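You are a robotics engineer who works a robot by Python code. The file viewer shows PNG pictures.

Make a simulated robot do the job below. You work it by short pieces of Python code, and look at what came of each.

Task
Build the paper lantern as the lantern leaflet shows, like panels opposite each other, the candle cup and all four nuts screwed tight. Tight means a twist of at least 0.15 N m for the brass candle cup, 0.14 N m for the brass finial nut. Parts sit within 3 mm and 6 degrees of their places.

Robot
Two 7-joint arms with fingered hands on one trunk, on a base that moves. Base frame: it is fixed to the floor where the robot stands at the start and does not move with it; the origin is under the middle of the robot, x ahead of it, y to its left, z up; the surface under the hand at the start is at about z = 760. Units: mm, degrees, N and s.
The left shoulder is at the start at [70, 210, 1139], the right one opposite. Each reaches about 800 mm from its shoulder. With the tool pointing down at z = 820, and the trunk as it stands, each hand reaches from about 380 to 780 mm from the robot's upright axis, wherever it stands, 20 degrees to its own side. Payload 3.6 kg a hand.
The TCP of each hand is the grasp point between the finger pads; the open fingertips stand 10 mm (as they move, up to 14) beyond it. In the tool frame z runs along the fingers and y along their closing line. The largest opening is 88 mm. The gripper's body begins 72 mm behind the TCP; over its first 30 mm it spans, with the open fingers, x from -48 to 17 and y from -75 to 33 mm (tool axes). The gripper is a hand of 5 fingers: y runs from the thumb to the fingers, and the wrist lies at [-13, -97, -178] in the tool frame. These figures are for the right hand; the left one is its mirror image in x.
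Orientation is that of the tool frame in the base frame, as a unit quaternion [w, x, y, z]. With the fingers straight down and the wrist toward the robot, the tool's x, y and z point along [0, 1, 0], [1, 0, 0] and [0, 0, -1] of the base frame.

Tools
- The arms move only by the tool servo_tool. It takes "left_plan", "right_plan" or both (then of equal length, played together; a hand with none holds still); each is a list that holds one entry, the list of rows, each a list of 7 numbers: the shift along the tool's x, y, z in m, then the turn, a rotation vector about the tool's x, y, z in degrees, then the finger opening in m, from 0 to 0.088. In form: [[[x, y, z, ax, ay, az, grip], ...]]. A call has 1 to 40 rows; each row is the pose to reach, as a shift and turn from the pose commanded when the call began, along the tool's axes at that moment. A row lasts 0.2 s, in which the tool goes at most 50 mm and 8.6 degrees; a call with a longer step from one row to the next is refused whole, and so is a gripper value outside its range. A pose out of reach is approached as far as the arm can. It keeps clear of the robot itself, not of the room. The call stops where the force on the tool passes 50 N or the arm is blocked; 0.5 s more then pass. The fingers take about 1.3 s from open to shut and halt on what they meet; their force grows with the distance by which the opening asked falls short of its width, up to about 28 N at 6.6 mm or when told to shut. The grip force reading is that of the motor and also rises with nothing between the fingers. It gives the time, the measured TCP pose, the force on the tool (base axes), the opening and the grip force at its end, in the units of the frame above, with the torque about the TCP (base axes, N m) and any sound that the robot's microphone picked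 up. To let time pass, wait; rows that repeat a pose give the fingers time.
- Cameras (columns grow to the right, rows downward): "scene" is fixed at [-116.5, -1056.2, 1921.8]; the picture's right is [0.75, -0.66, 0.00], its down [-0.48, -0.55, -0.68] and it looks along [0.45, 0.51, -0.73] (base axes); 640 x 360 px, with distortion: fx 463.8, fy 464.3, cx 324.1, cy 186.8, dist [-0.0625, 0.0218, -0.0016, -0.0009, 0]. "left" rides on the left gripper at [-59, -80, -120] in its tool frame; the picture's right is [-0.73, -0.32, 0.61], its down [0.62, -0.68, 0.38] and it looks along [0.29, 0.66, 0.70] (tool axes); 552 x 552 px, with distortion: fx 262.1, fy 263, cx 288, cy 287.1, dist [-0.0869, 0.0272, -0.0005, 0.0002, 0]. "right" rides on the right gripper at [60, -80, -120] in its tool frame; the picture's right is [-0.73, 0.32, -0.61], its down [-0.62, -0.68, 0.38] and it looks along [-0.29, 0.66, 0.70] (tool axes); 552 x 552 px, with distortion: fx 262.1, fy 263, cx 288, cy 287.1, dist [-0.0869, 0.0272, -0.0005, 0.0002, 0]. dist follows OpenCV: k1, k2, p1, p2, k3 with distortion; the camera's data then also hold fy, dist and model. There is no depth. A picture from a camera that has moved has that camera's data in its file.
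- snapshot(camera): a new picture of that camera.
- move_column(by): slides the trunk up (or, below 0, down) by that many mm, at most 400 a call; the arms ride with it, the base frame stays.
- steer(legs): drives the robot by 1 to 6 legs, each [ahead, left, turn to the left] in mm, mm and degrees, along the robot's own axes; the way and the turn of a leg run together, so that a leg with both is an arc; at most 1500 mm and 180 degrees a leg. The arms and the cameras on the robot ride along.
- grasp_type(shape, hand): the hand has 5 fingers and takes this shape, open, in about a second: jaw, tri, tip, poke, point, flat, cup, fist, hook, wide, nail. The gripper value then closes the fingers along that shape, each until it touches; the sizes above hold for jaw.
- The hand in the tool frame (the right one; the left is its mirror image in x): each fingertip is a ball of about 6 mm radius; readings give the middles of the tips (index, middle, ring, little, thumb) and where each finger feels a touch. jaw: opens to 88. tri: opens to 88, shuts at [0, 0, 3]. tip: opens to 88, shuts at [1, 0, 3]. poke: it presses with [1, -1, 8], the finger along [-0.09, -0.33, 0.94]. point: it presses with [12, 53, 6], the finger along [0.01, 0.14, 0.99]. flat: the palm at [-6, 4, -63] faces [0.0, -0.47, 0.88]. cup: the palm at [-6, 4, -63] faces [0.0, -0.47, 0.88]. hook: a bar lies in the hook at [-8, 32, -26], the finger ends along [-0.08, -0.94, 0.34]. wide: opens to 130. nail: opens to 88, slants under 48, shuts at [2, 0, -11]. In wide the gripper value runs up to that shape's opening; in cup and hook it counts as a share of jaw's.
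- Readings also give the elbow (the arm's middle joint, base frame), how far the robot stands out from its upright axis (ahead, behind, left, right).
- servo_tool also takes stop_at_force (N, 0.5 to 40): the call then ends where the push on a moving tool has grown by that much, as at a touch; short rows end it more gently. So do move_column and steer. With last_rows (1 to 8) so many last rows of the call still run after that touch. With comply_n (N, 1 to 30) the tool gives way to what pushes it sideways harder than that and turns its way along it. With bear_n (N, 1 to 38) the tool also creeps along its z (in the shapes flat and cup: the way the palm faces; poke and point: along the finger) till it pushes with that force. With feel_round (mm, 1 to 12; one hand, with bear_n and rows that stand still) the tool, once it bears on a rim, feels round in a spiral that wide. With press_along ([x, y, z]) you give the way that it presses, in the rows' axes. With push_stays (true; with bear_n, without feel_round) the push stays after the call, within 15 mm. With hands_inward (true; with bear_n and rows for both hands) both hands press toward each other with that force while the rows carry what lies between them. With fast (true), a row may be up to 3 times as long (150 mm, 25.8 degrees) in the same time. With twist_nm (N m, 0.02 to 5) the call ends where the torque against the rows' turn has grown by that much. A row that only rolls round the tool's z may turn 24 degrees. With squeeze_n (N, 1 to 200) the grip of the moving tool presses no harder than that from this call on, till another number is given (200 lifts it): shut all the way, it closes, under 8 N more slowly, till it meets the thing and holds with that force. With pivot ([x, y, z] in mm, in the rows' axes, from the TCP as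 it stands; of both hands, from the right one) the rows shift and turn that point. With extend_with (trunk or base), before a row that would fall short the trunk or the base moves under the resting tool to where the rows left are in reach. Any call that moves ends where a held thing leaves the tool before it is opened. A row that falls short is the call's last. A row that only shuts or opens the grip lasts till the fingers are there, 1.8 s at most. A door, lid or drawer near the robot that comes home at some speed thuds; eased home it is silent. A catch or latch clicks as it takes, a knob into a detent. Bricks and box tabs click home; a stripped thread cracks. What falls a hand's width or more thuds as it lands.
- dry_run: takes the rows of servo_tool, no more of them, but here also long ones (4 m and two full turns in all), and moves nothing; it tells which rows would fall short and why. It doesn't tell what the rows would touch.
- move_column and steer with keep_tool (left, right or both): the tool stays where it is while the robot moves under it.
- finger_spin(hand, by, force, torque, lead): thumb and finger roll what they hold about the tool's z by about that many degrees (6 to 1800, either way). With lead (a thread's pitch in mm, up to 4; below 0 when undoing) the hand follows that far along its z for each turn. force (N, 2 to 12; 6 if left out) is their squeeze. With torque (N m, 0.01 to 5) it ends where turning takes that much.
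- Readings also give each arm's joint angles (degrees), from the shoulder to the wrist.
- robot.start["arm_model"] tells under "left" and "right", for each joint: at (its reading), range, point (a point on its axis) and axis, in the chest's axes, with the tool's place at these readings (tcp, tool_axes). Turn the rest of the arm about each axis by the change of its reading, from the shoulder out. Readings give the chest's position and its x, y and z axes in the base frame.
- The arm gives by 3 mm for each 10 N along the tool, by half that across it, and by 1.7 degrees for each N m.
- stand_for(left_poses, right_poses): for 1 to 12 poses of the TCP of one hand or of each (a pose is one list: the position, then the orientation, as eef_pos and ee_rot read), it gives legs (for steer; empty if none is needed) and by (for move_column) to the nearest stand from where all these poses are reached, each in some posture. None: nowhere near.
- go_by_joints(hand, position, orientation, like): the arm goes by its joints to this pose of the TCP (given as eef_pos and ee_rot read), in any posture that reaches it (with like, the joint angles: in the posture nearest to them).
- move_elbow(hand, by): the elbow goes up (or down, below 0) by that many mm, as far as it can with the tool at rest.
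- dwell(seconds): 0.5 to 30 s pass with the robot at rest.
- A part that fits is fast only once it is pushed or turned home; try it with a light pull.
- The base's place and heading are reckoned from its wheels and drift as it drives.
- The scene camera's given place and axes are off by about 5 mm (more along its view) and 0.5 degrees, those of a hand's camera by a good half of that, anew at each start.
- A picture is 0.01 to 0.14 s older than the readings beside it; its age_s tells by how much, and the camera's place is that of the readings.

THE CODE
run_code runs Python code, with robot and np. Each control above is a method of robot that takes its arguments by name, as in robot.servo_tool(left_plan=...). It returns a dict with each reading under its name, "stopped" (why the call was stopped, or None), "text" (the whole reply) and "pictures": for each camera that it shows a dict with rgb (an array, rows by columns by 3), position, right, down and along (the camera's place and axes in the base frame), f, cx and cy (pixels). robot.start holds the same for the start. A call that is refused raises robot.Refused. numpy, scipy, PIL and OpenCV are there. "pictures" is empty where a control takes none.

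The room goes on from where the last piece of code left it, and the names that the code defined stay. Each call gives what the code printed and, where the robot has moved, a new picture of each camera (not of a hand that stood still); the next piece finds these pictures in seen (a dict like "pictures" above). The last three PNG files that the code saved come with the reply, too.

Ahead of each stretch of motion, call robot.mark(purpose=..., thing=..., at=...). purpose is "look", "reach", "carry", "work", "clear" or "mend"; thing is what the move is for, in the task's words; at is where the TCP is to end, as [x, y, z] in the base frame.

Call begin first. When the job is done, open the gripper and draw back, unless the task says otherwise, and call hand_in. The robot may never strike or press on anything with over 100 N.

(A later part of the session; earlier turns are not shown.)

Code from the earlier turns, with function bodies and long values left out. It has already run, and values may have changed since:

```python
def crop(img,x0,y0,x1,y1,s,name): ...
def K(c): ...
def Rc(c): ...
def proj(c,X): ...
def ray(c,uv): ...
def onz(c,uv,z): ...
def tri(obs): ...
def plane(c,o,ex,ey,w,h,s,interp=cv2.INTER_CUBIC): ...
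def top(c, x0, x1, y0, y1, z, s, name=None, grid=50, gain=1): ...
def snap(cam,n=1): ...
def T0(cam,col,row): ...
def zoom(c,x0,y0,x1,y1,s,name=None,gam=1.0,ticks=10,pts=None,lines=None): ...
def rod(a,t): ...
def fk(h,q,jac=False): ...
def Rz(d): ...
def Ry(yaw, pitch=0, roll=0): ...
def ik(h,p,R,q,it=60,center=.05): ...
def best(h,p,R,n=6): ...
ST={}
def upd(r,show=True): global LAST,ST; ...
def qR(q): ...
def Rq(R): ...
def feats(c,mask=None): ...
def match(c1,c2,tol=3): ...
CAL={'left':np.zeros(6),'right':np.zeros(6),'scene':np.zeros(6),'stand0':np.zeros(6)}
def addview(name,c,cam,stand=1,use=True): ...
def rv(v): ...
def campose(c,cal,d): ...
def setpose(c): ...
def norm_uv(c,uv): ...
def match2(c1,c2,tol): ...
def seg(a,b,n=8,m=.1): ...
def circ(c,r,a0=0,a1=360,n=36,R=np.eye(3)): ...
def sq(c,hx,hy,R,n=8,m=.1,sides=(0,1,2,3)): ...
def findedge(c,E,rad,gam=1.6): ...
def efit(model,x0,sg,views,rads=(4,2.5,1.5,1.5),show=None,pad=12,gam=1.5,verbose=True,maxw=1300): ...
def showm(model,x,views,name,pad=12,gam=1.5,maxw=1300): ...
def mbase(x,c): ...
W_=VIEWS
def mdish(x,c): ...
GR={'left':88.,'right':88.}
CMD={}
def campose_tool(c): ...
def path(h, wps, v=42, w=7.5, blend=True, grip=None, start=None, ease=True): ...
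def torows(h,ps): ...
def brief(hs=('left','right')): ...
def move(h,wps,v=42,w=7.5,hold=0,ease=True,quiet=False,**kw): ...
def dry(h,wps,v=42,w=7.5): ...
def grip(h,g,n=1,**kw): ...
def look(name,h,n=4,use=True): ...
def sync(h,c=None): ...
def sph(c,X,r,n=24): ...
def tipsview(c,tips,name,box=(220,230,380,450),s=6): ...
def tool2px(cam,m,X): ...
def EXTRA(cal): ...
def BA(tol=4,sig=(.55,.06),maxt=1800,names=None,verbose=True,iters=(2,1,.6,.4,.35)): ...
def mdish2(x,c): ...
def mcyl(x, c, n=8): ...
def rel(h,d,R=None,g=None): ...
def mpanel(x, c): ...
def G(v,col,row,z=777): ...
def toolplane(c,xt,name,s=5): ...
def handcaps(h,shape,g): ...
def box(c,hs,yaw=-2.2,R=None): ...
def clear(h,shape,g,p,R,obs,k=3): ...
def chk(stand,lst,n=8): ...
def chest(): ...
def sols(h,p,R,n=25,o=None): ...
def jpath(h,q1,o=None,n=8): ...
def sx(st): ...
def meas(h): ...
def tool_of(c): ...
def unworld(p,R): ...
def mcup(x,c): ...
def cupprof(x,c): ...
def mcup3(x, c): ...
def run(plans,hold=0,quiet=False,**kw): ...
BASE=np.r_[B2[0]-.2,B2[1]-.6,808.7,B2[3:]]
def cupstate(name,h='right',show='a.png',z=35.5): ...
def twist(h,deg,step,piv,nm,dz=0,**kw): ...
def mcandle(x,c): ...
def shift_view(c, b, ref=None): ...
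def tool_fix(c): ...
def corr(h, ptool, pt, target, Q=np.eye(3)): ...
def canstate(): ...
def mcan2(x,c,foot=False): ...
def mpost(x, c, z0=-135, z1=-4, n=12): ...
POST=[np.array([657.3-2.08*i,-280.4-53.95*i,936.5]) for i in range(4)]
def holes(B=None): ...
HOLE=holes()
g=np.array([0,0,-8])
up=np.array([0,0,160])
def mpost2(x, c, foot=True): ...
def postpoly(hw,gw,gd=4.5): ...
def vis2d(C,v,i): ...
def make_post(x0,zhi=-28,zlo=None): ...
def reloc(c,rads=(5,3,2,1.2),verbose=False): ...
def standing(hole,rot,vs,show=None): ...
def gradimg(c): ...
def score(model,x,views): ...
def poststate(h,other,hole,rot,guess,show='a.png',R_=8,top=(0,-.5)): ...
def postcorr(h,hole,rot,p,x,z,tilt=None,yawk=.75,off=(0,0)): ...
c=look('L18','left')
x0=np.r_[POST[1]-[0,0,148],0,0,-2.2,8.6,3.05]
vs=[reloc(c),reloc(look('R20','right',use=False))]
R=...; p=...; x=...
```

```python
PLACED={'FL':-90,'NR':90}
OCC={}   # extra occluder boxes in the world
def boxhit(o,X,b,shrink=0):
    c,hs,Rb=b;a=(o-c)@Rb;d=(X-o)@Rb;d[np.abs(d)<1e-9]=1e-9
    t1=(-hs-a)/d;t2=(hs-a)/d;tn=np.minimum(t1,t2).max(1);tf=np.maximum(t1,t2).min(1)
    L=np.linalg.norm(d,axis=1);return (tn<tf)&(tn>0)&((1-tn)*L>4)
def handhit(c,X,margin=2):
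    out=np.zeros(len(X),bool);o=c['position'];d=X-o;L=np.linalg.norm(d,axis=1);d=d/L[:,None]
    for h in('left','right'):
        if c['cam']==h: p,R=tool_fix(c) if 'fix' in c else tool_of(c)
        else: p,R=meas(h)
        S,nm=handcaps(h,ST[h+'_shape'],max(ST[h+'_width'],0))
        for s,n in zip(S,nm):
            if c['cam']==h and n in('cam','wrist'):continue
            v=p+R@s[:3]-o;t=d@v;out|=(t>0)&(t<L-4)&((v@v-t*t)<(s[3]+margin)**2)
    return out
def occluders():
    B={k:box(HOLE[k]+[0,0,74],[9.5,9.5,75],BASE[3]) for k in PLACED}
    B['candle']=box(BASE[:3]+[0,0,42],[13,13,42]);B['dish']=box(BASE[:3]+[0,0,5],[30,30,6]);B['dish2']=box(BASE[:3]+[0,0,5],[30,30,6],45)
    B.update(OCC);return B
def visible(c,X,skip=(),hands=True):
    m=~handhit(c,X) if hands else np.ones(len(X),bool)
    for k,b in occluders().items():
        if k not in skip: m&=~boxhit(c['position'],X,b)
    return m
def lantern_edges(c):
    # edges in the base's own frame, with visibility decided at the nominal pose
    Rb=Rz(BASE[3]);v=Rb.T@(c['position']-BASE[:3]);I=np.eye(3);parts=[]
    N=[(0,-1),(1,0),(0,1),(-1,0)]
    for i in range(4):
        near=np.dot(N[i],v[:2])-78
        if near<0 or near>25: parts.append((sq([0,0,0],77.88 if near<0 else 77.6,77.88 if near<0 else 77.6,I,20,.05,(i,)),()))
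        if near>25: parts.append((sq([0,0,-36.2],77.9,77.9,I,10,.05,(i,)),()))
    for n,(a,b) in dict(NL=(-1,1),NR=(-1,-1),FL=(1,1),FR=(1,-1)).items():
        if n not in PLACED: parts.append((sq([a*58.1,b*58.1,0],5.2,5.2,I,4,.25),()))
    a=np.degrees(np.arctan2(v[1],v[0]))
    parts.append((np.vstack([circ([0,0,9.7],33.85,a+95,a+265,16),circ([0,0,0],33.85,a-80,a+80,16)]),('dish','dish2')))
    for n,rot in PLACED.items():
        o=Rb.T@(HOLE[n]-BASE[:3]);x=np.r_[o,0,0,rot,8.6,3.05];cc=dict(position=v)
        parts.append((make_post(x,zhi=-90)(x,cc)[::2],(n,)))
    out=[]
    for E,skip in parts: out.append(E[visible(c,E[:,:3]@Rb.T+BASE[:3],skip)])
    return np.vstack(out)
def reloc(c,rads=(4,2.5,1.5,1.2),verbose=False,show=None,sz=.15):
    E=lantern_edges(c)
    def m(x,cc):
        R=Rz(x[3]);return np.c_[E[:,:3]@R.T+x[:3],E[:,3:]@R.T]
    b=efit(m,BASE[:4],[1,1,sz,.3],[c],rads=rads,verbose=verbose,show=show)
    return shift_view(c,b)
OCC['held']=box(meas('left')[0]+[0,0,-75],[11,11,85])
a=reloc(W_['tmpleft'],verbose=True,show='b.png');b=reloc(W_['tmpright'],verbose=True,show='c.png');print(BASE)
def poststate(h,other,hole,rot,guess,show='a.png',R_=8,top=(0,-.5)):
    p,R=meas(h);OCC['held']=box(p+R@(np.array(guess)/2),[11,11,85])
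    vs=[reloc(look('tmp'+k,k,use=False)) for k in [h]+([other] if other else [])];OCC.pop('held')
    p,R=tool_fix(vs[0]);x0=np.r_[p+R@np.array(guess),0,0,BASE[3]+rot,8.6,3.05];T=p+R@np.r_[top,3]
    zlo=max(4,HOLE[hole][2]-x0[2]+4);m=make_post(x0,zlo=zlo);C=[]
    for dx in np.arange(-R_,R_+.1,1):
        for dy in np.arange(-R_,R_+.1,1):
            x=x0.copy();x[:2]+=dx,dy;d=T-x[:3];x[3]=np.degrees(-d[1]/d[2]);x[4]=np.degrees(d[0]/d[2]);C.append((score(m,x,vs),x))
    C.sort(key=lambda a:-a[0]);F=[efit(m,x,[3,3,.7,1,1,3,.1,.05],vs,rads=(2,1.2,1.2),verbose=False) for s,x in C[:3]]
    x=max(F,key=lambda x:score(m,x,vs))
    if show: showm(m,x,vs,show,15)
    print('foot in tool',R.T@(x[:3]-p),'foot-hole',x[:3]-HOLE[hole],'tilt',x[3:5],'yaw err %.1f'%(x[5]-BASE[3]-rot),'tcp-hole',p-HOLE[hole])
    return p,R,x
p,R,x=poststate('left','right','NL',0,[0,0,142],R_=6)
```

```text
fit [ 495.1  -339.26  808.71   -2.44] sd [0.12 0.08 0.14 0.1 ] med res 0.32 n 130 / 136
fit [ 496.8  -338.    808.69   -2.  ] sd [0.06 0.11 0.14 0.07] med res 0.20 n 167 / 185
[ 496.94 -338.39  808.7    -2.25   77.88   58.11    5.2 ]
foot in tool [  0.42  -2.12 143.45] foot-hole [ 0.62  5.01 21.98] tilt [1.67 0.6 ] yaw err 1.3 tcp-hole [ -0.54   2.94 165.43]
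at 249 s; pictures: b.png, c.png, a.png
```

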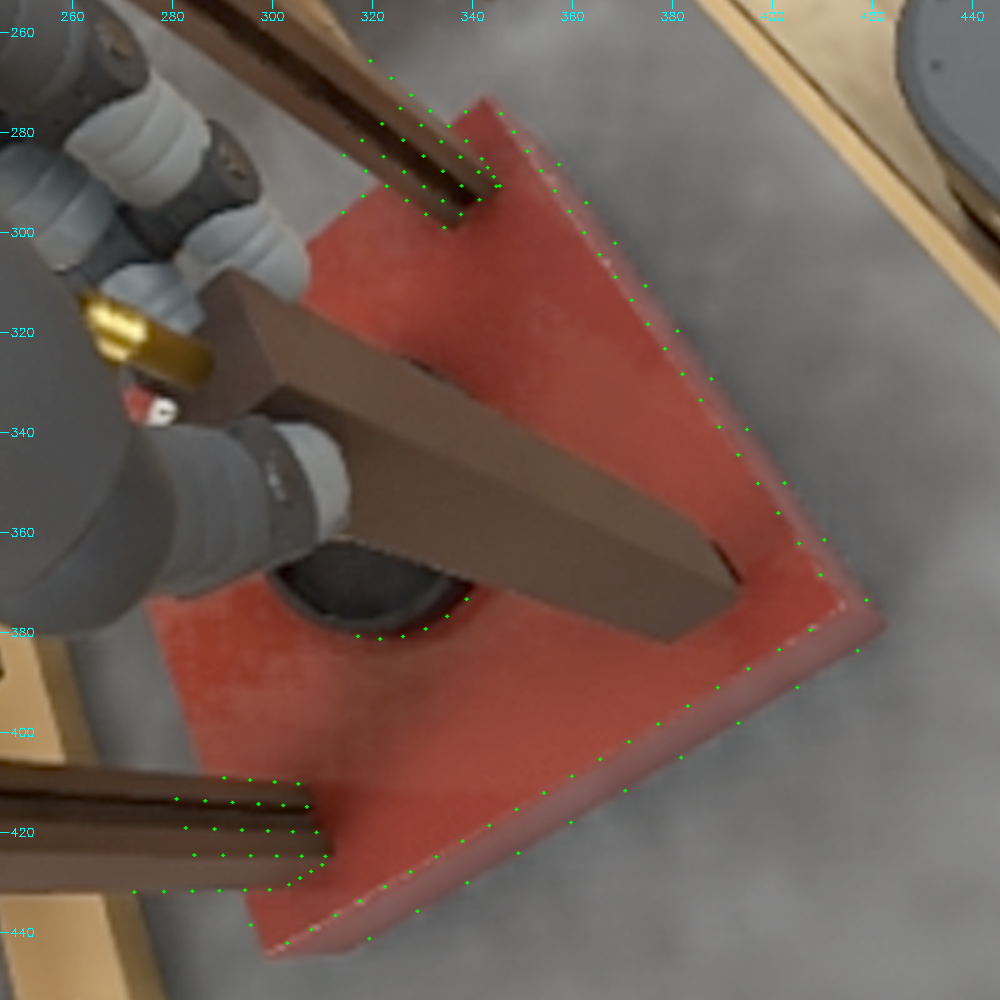

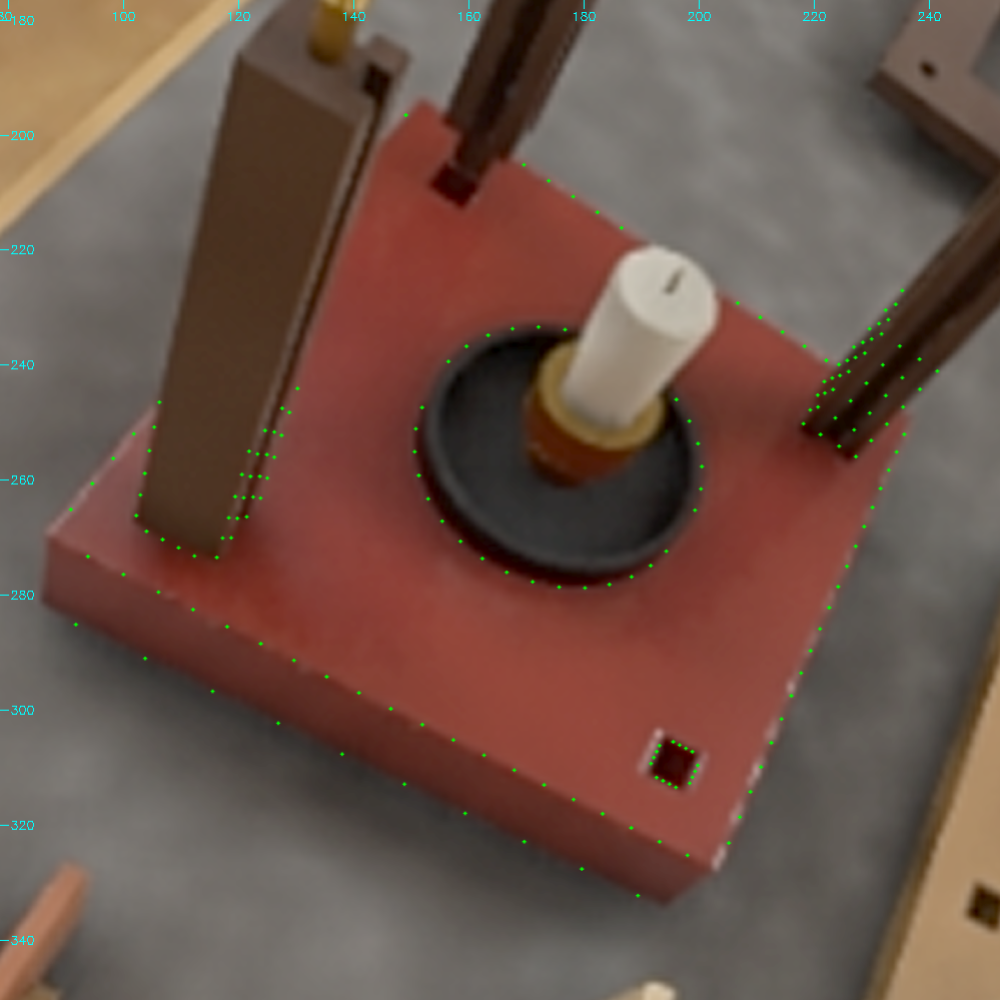

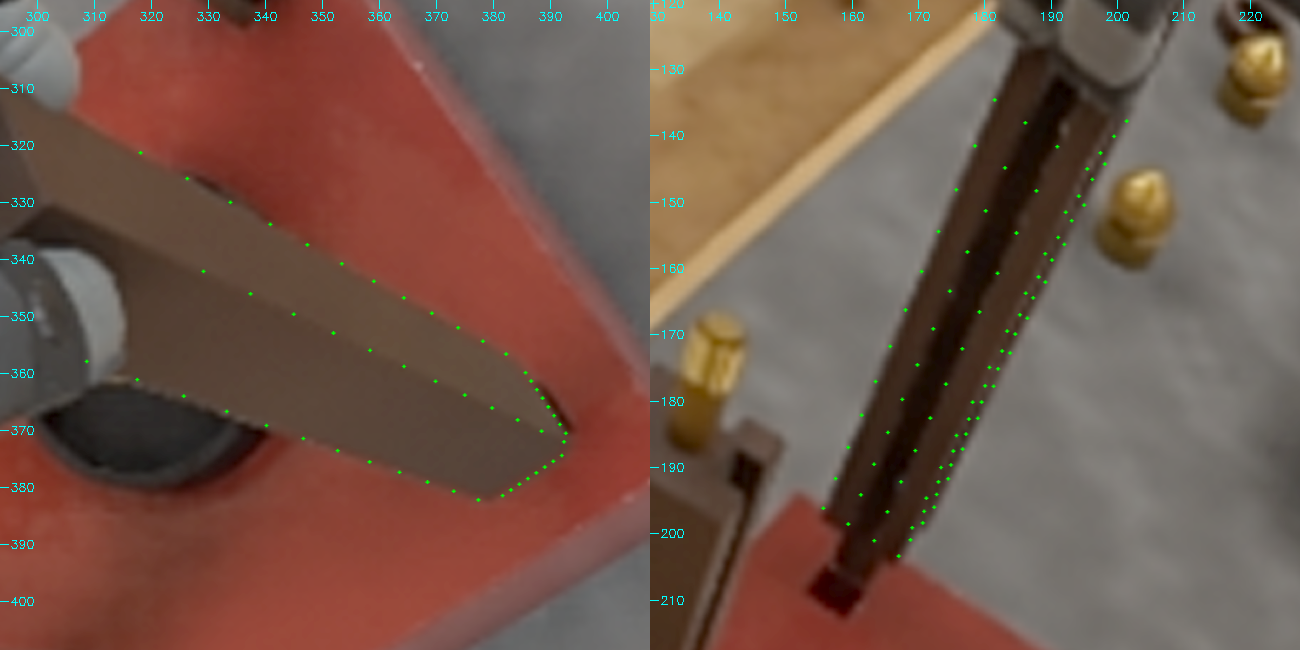

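```python
pn,Rn=postcorr('left','NL',0,p,x,16.5,tilt=(1.0,.3),yawk=.6)
move('left',[(pn,Rn)],v=2.5,w=.8,ease=False,hold=2)
p,R,x=poststate('left','right','NL',0,[.4,-2,143.4],R_=4)
```

```text
t 249.7 stopped: None {}
left pos [ 437.63 -279.46  968.46] dcmd [-2.23  1.12 -0.07] drot [0.2  0.07 0.11] F [0.6, -0.9, -0.6] M [-0.01, 0.02, -0.04] w 13.6 gf 9.9 
   q [80.1, 72.4, -84.7, 120.6, 114.3, -62.2, -52.8] elbow [236.8, 15.4, 1157.9]
  | left_mean force: [0.51, 0.0, -0.63]
  | left_touch: [[-6.3, 8.7, 3.2], [7.6, 8.8, 2.7], -, -, [0.5, -9.5, 2.0]]
  | right_mean force: [0.02, -0.06, 0.02]
  | left joints allow a turn about the tool's z of: [130.0, -70.0]
foot in tool [  0.27  -2.18 143.83] foot-hole [-1.46  0.48 15.7 ] tilt [0.24 0.28] yaw err 0.1 tcp-hole [ -2.66   0.79 159.55]
at 250 s; pictures: scene, left, a.png
```

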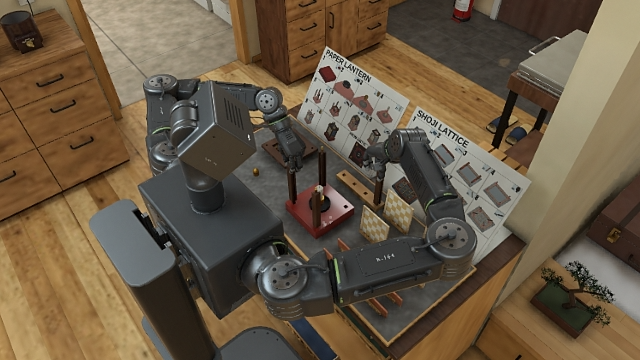

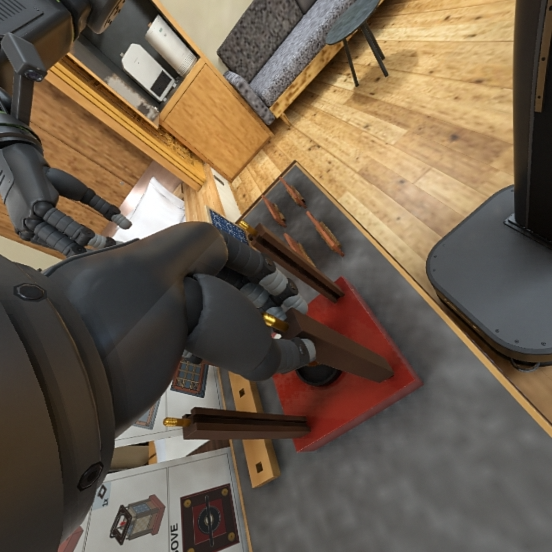

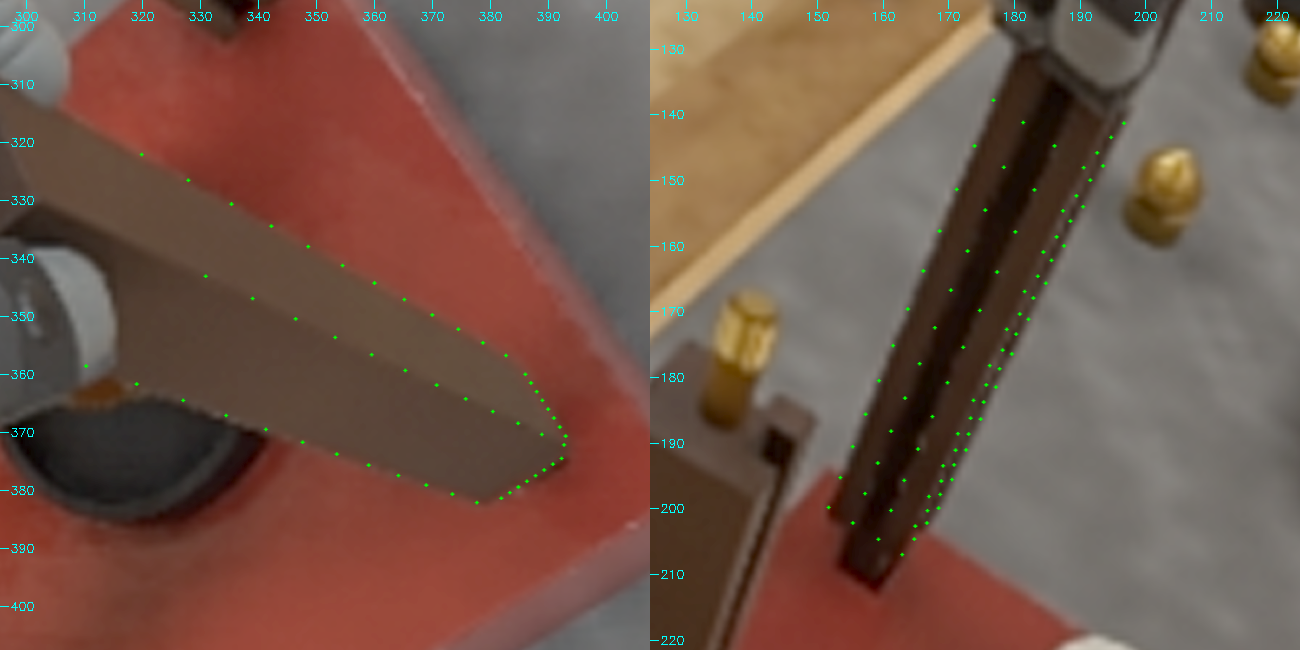

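```python
run({'left':[rel('left',[1.,-.4,-.3])]*2+[rel('left',[1.,-.4,-2*i]) for i in range(1,11)]},stop_at_force=3)
p,R,x=poststate('left','right','NL',0,[.4,-2,143.6],R_=3)
```

```text
t 251.2 stopped: stopped in row 5 (left hand): the force on the tool changed by as much as was asked; the commanded pose now lies on the row's line, as far along as the tool got {}
left pos [ 439.62 -281.57  968.86] dcmd [-0.28 -0.96  0.34] drot [0.2  0.19 0.11] F [-0.5, -0.2, 0.2] M [-0.01, -0.03, 0.01] w 13.5 gf 10.0 
   q [79.9, 72.1, -84.6, 120.3, 114.2, -62.3, -52.8] elbow [237.7, 13.0, 1158.1]
  | left_touch: [[-7.0, 8.5, 2.8], [7.1, 8.1, 3.0], -, -, [-0.2, -10.7, 3.0]]
  | left joints allow a turn about the tool's z of: [130.0, -70.0]
  | stopped in row 5 (left hand): the force on the tool changed by as much as was asked; the commanded pose now lies on the row's line, as far along as the tool got
foot in tool [ -1.89   2.51 144.42] foot-hole [-2.87 -4.93 13.5 ] tilt [-1.5   1.46] yaw err 1.2 tcp-hole [ -1.68  -0.47 157.88]
at 251 s; pictures: scene, a.png
```

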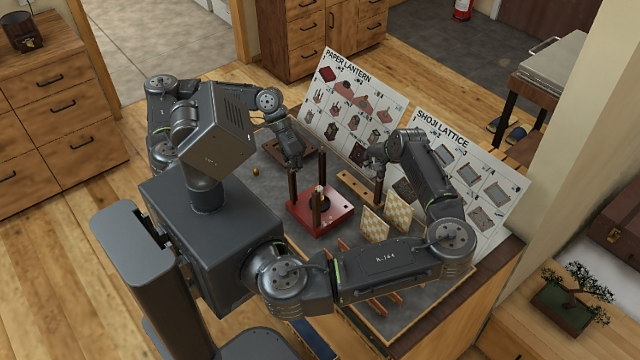

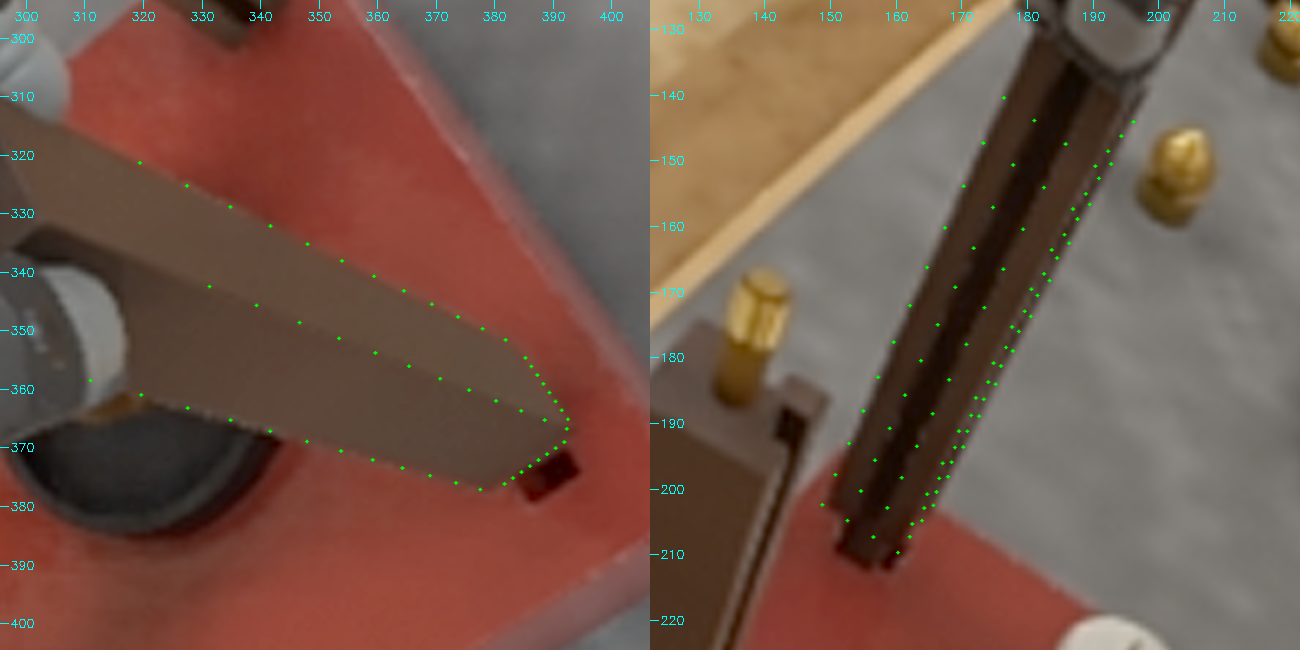

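```python
robot.mark(purpose='mend',thing='post',at=[441,-278,951])
pn,Rn=postcorr('left','NL',0,p,x,16,tilt=(-1.0,.8),yawk=.5)
run({'left':[rel('left',[0,0,2.5])]+path('left',[(pn,Rn)],v=2,w=.6,ease=False,start=rel('left',[0,0,2.5])[:2])},hold=2)
p,R,x=poststate('left','right','NL',0,[-1,1,144],R_=5)
```

```text
t 252.4 stopped: None {}
left pos [ 440.93 -278.47  969.76] dcmd [ 0.15 -0.28 -1.32] drot [0.1  0.04 0.14] F [-0.6, 0.0, -0.1] M [0.01, 0.02, -0.03] w 13.5 gf 9.9 
   q [80.3, 72.2, -84.3, 120.7, 113.4, -62.9, -52.8] elbow [237.9, 9.5, 1160.6]
  | left_mean force: [0.17, 0.13, -0.49]
  | left_touch: [[-6.9, 7.5, 2.5], [7.0, 8.0, 3.1], -, -, [0.7, -10.0, 3.3]]
  | right_mean force: [-0.35, -0.07, 0.06]
  | left joints allow a turn about the tool's z of: [140.0, -70.0]
foot in tool [ -1.15   2.68 144.24] foot-hole [ 1.35 -0.84 16.93] tilt [-0.87  0.01] yaw err -0.1 tcp-hole [ -0.41   1.62 161.17]
at 252 s; pictures: scene, a.png
```

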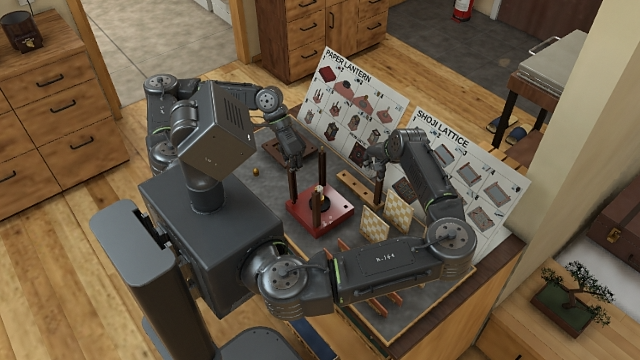

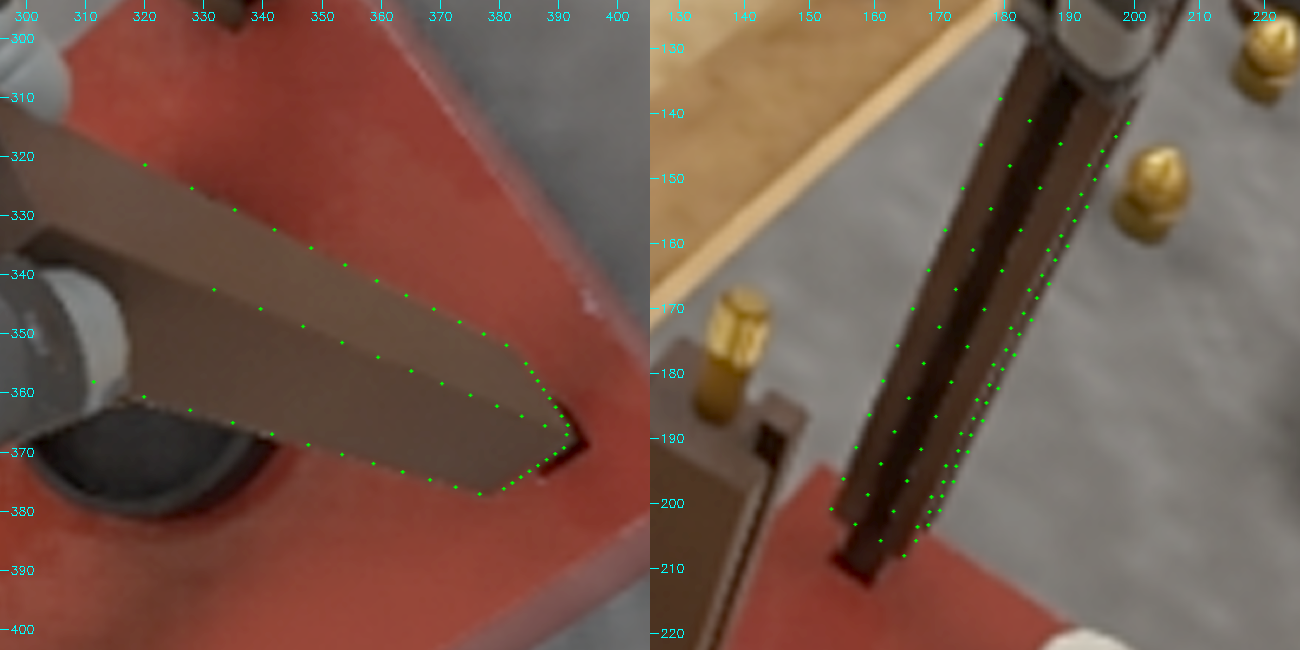

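```python
robot.mark(purpose='carry',thing='post',at=[441,-278,951])
run({'left':[rel('left',[-1.1,.7,-.3])]+[rel('left',[-1.1,.7,-2*i]) for i in range(1,12)]},stop_at_force=3)
p,R,x=poststate('left','right','NL',0,[-1,2.5,144],R_=4)
```

```text
t 255.6 stopped: stopped in row 12 (left hand): the force on the tool changed by as much as was asked; the commanded pose now lies on the row's line, as far along as the tool got {}
left pos [ 439.83 -278.87  952.66] dcmd [ 0.15 -1.38  0.  ] drot [0.1  0.04 0.14] F [0.9, -0.9, 0.5] M [0.02, 0.01, 0.02] w 13.6 gf 9.8 
   q [78.0, 72.0, -85.1, 120.5, 111.7, -60.9, -53.9] elbow [237.1, 11.5, 1152.7]
  | left_touch: [[-7.1, 8.1, 3.2], [6.7, 8.5, 2.7], -, -, [-0.6, -9.6, 2.7]]
  | left joints allow a turn about the tool's z of: [140.0, -70.0]
  | stopped in row 12 (left hand): the force on the tool changed by as much as was asked; the commanded pose now lies on the row's line, as far along as the tool got
foot in tool [ -1.36   2.09 144.31] foot-hole [ 0.13 -0.24 -0.28] tilt [-0.46  0.05] yaw err 0.9 tcp-hole [ -1.75   1.75 144.02]
at 256 s; pictures: scene, left, a.png
```

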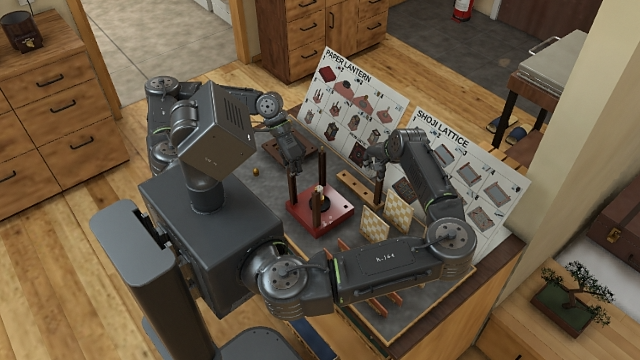

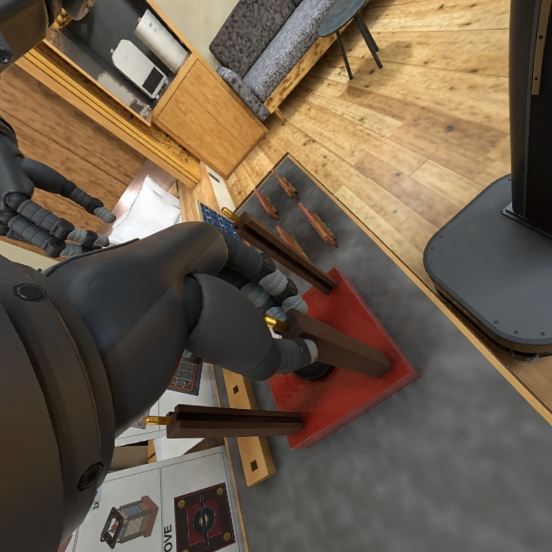

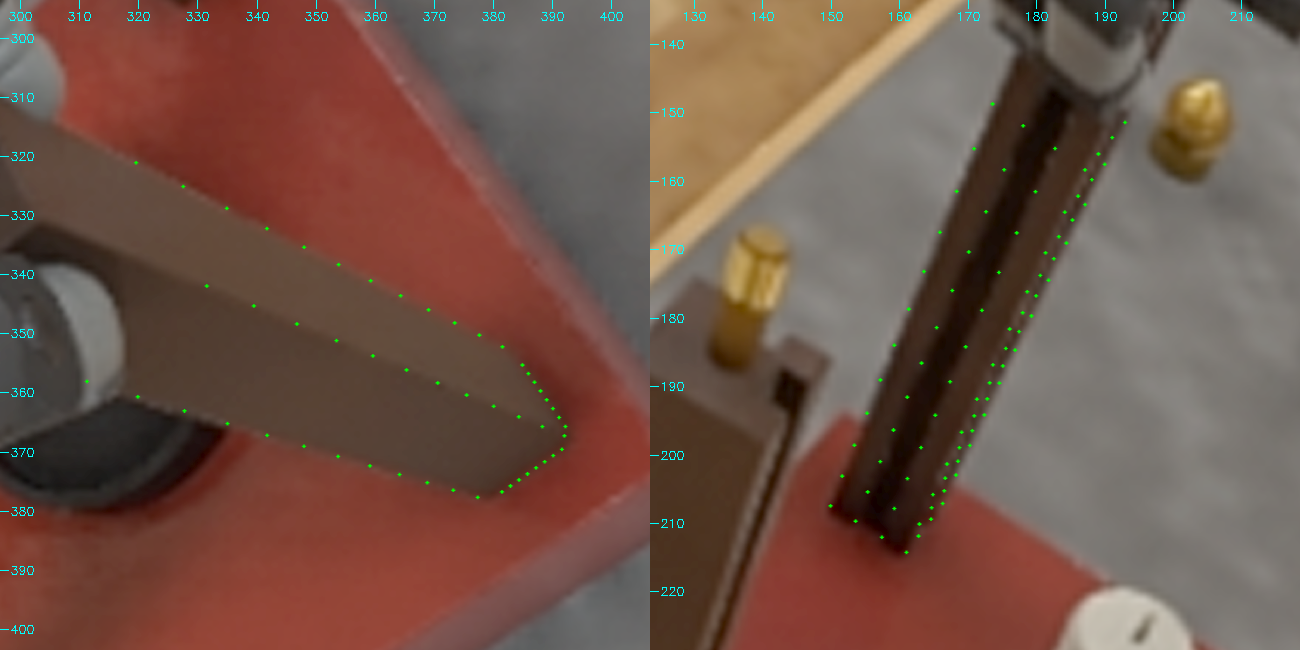

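```python
robot.mark(purpose='work',thing='post',at=[440,-279,951])
run({'left':[rel('left',[.5,-.5,0])]*5},bear_n=6,quiet=True);print(ST['left_wrist_force'])
robot.mark(purpose='clear',thing='post',at=[470,-190,1040])
CMD['left']=(CMD['left'][0]+[0,0,-2],CMD['left'][1])
run({'left':[rel('left',[0,0,2],g=34)]},quiet=True,squeeze_n=200)
move('left',[rel('left',[0,0,48]),([490,-190,1040],Ry(-70),34)],v=28,hold=1)
PLACED['NL']=0
vs=[reloc(look('tmp'+k,k,use=False)) for k in ('left','right')]
for k,rot in PLACED.items(): standing(k,rot,vs,k+'.png' if k!='FL' else None)
lst=[('right',POST[3]+g,Ry(-92)),('right',POST[3]+[0,0,45],Ry(-92)),('right',HOLE['FR']+up,Ry(88)),('right',POST[3]+g,Ry(88)),('right',HOLE['FR']+[0,0,143],Ry(-92)),('right',HOLE['FR']+[0,0,175],Ry(-92))]
for st in [(20,-300,30,1230),(20,-250,30,1230),(20,-200,30,1230),(20,-250,30,1310),(20,-330,45,1230),(20,-270,45,1230),(40,-200,0,1310),(20,-200,15,1310)]: print(st,chk(st,lst,12))
```

```text
[-0.3, -1.2, 5.2]
t 260.6 stopped: None {}
left pos [ 490.23 -190.54 1037.77] dcmd [ 0.23 -0.54 -2.23] drot [-0.09 -0.14 -0.04] F [-0.6, -0.8, 0.6] M [0.02, 0.01, 0.0] w 33.4 gf 0.1 
   q [84.6, 79.2, -76.5, 110.4, 115.7, -69.0, -41.8] elbow [202.0, 25.3, 1175.5]
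  | left joints allow a turn about the tool's z of: [20.0, -80.0]
FL foot-hole [-0.14 -0.   -0.14] top [  0.31   0.04 147.86] yaw err 0.2
NR foot-hole [ 0.54 -0.19  0.47] top [  2.1   -8.18 148.24] yaw err 6.9
NL foot-hole [ 0.02 -0.28  0.01] top [ -0.5    4.59 147.93] yaw err -0.1
(20, -300, 30, 1230) [7, 2, 33, 26, 0, 0]
(20, -250, 30, 1230) [14, 12, 35, 21, 6, 4]
(20, -200, 30, 1230) [13, 11, 36, 17, 10, 9]
(20, -250, 30, 1310) [11, 13, 41, 25, 1, 0]
(20, -330, 45, 1230) [14, 18, 26, 35, 11, 9]
(20, -270, 45, 1230) [21, 16, 29, 33, 14, 12]
(40, -200, 0, 1310) [0, 0, 31, 5, 0, 1]
(20, -200, 15, 1310) [7, 0, 31, 14, -9, 0]
at 261 s; pictures: scene, left, NR.png, NL.png
```

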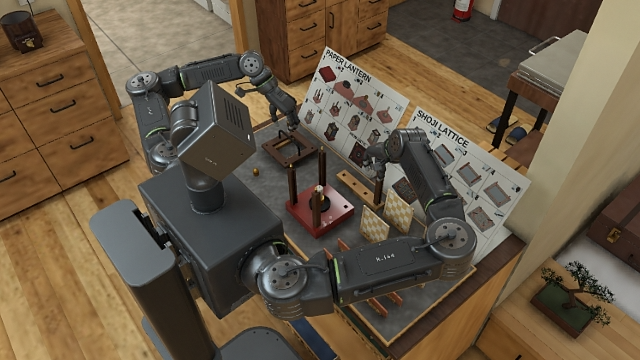

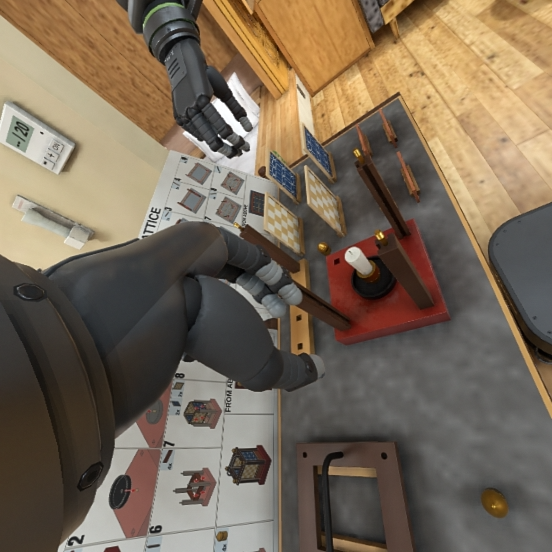

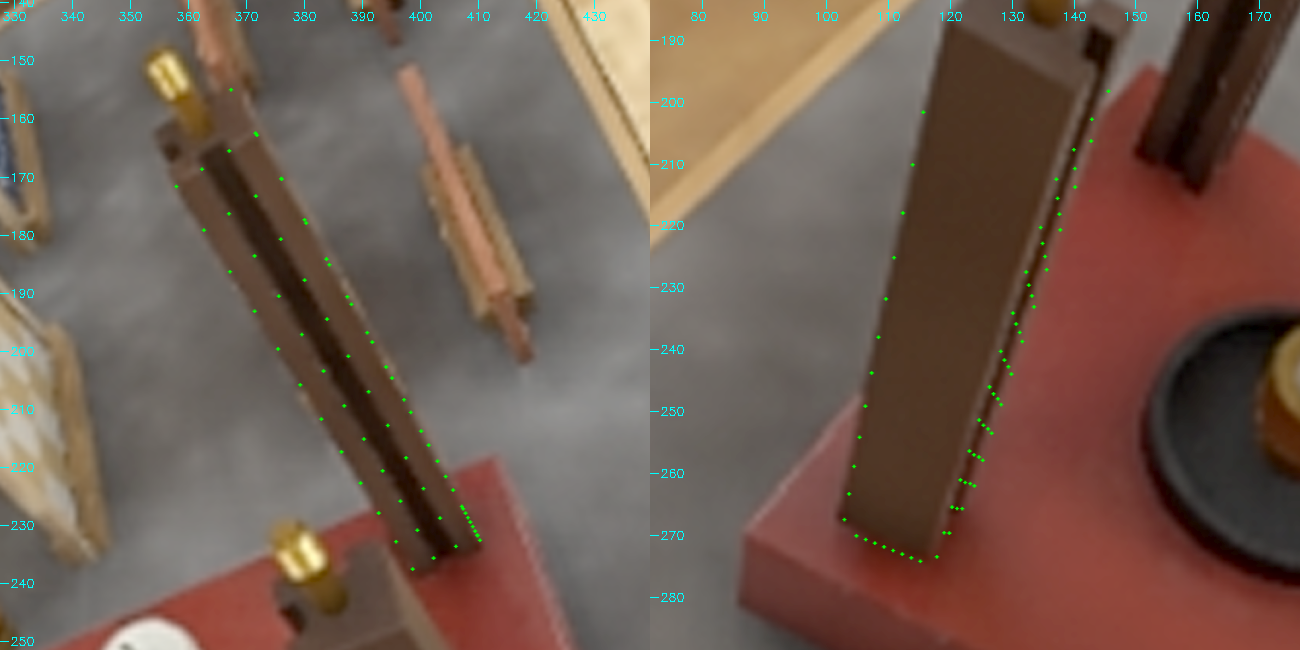

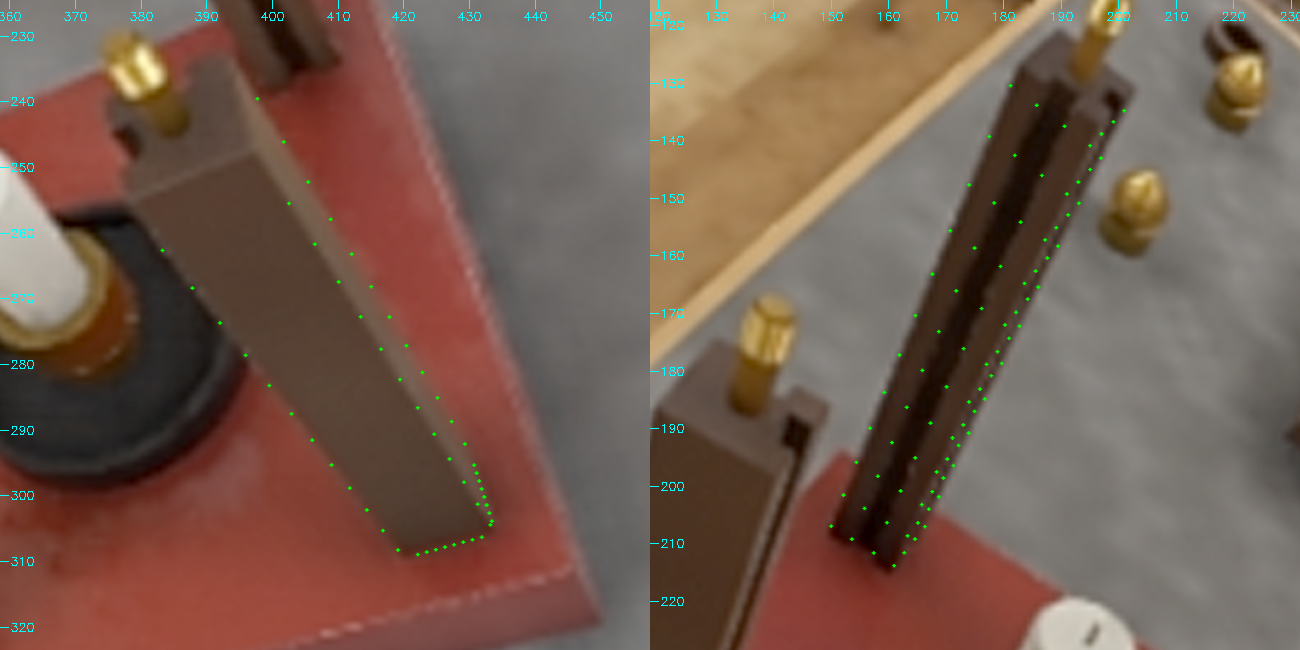

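```python
def make_post_top(x0,zlo=4,H=148):
    m0=make_post(x0,zhi=-6,zlo=zlo)
    def m(x,c):
        Rr=rv([x[3],x[4],0])@Rz(x[5]);o=np.array(x[:3]);C=postpoly(x[6],x[7]);P=lambda i,z:o+Rr@np.r_[C[i],z];Hh=x[8]
        v=Rz(x0[5]).T@(c['position']-x0[:3]);a=np.degrees(np.arctan2(v[1],v[0]));u=Rr@Rz(a)@[0,1,0];z=Rr[:,2]
        E=[m0(x,c)]+[seg(P(i,Hh),P(j,Hh),6,.12) for i,j in((10,11),(11,0))]+[seg(P(i,Hh),P(j,Hh),2,.3) for i,j in((0,1),(4,5),(5,6),(9,10))]
        E+=[seg(o+z*(Hh+3)+s*2.5*u,o+z*(Hh+18)+s*2.5*u,5,.05) for s in(-1,1)]
        return np.vstack(E)
    return m
def standing(hole,rot,vs,show=None,zlo=4):
    x0=np.r_[HOLE[hole],0,0,BASE[3]+rot,8.6,3.05,148];m=make_post_top(x0,zlo)
    x=efit(m,x0,[.5,.5,0,1,1,5,.1,.05,.3],vs,rads=(2.5,1.5,1.2,1.2),show=show,pad=15,verbose=False)
    top=x[:3]+rv([x[3],x[4],0])[:,2]*x[8]
    print(hole,'foot-hole',x[:3]-HOLE[hole],'top',top-HOLE[hole],'yaw err %.1f'%(x[5]-BASE[3]-rot));return x
sc=addview('Sc7',snap('scene',8),'scene',use=False)
for k,rot in PLACED.items(): standing(k,rot,vs+[reloc(sc)],k+'.png' if k=='NR' else None)
```

```text
FL foot-hole [-0.01  0.07  0.  ] top [  0.15  -0.27 147.75] yaw err 0.3
NR foot-hole [-0.11  0.08  0.  ] top [  0.21  -0.46 148.57] yaw err 0.5
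NL foot-hole [-0.01 -0.18  0.  ] top [  0.41  -0.25 148.87] yaw err -0.2
at 261 s; pictures: NR.png
```

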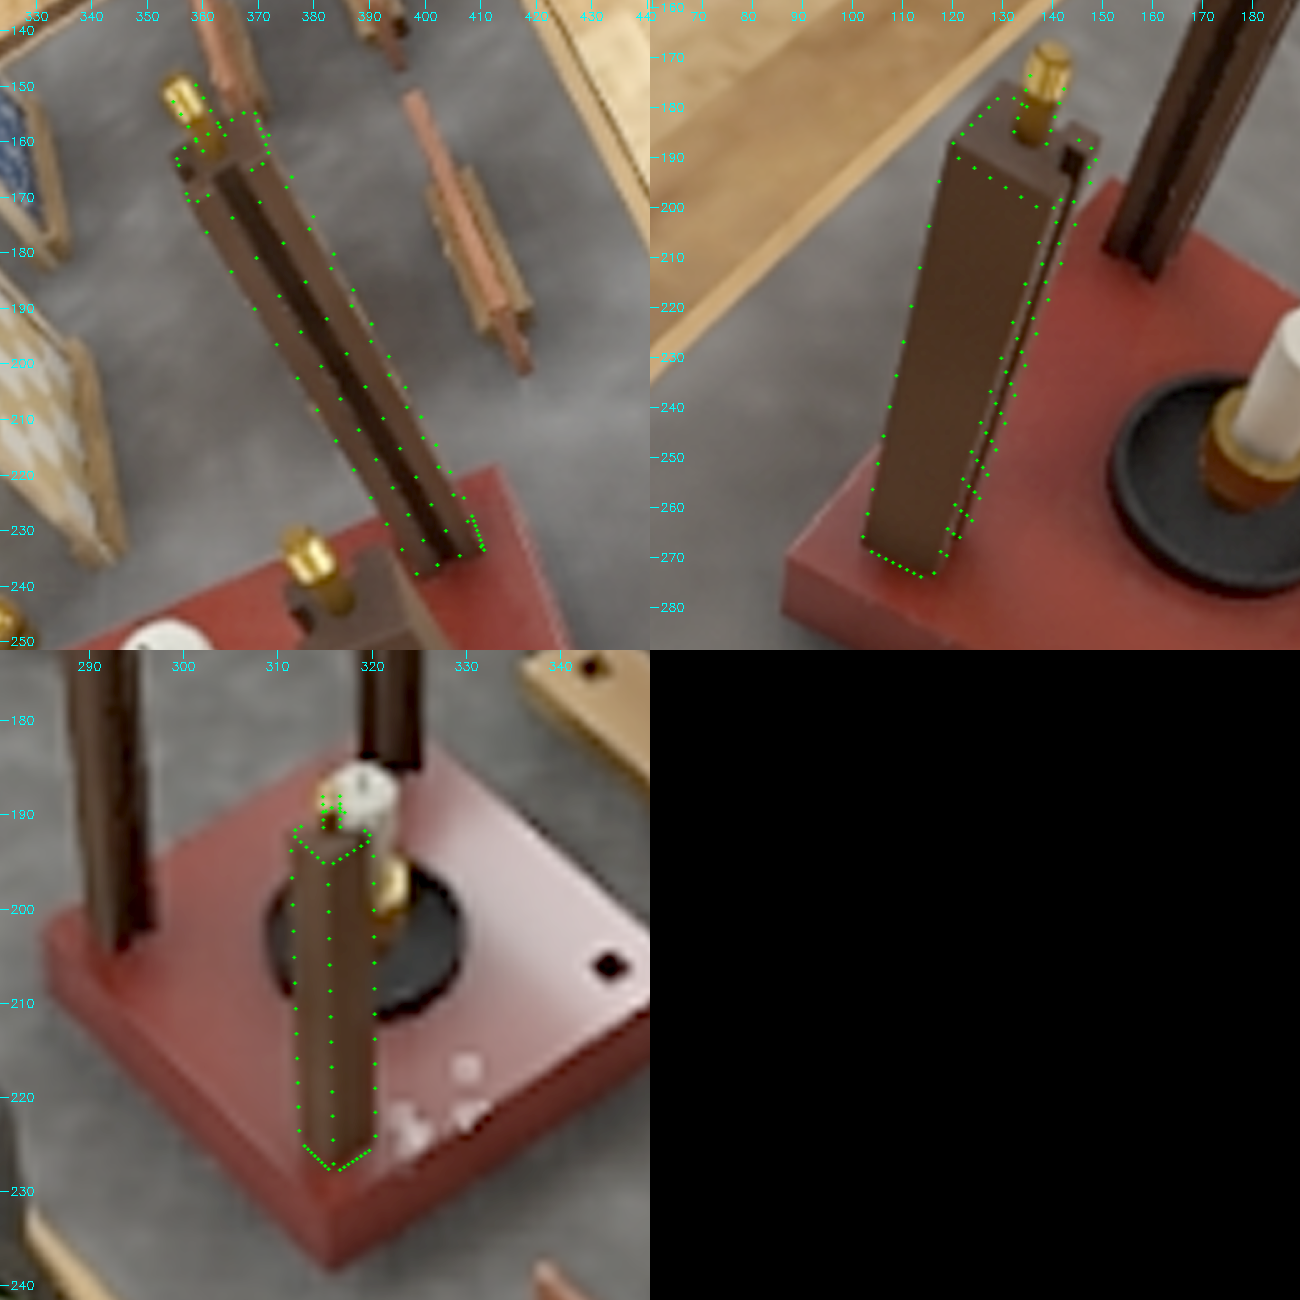

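```python
robot.mark(purpose='reach',thing='post',at=[651,-442,929])
print(ST['chest position'])
upd(robot.move_column(by=75),False);print(LAST['stopped'],ST['chest position'])
upd(robot.steer(legs=[[30,238,30]]),False);print(LAST['stopped'],ST['robot x, y, heading'],ST['chest position'],ST['stands out'])
STAND=3;CAL['stand3']=CAL['stand2'].copy()
for h in GR: sync(h)
brief()
look('R21','right');look('L19','left')
Q,t=sx(3)
for s in sols('right',*unworld(POST[3]+[0,0,50],Ry(-92.2)),60)[:10]:print(s)
print()
for s in sols('right',*unworld(POST[3]+[0,0,-7],Ry(-92.2)),60)[:6]:print(s)
```

```text
[51.8, -479.9, 1178.6]
None [50.7, -480.2, 1252.6]
None [12.8, -241.5, 30.3] [13.6, -238.1, 1252.0] [566.0, 267.0, 575.0, 421.0]
t 264.3 stopped: None {}
left pos [ 249.08  232.77 1112.88] dcmd [0. 0. 0.] drot [0. 0. 0.] F [-0.9, 0.5, 0.3] M [0.01, -0.01, -0.01] w 33.4 gf 0.1 
   q [85.5, 79.3, -77.7, 110.4, 115.9, -68.8, -42.0] elbow [-110.2, 271.4, 1251.5]
right pos [ 461.08    4.39 1105.59] dcmd [0. 0. 0.] drot [0. 0. 0.] F [-0.5, 0.7, -0.6] M [-0.02, 0.01, 0.03] w 32.6 gf 0.1 
   q [95.6, 34.4, -91.8, 96.9, 105.6, -55.2, -18.8] elbow [486.7, -382.4, 1278.9]
(15, [108, -5, 132, 87, 16, 42, -90], [432, -227, 1328])
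(13, [101, -10, 122, 87, 34, 46, -101], [424, -204, 1296])
(10, [111, -2, 137, 87, 6, 41, -83], [436, -243, 1343])
(10, [-55, 137, 9, 87, 103, -71, 145], [456, -457, 1362])
(10, [-55, 137, 9, 87, 103, -71, 145], [456, -457, 1362])
(9, [-55, 138, 8, 87, 103, -71, 145], [456, -455, 1363])
(9, [-55, 138, 8, 87, -76, 70, -35], [456, -454, 1363])
(9, [-55, 138, 8, 87, -77, 71, -35], [456, -454, 1363])
(9, [-55, 138, 8, 87, -77, 71, -35], [456, -456, 1362])
(9, [-55, 137, 9, 87, 102, -72, 145], [456, -459, 1361])

(14, [100, -4, 133, 82, 20, 39, -88], [442, -228, 1284])
(14, [93, -9, 123, 82, 38, 43, -99], [431, -208, 1254])
(13, [91, -10, 120, 82, 42, 45, -102], [428, -204, 1245])
(12, [101, -3, 135, 82, 17, 39, -86], [444, -233, 1289])
(11, [102, -2, 136, 82, 13, 38, -83], [445, -237, 1293])
(11, [88, -12, 115, 82, -132, -47, 75], [423, -199, 1232])
at 264 s; pictures: scene, right, left
```

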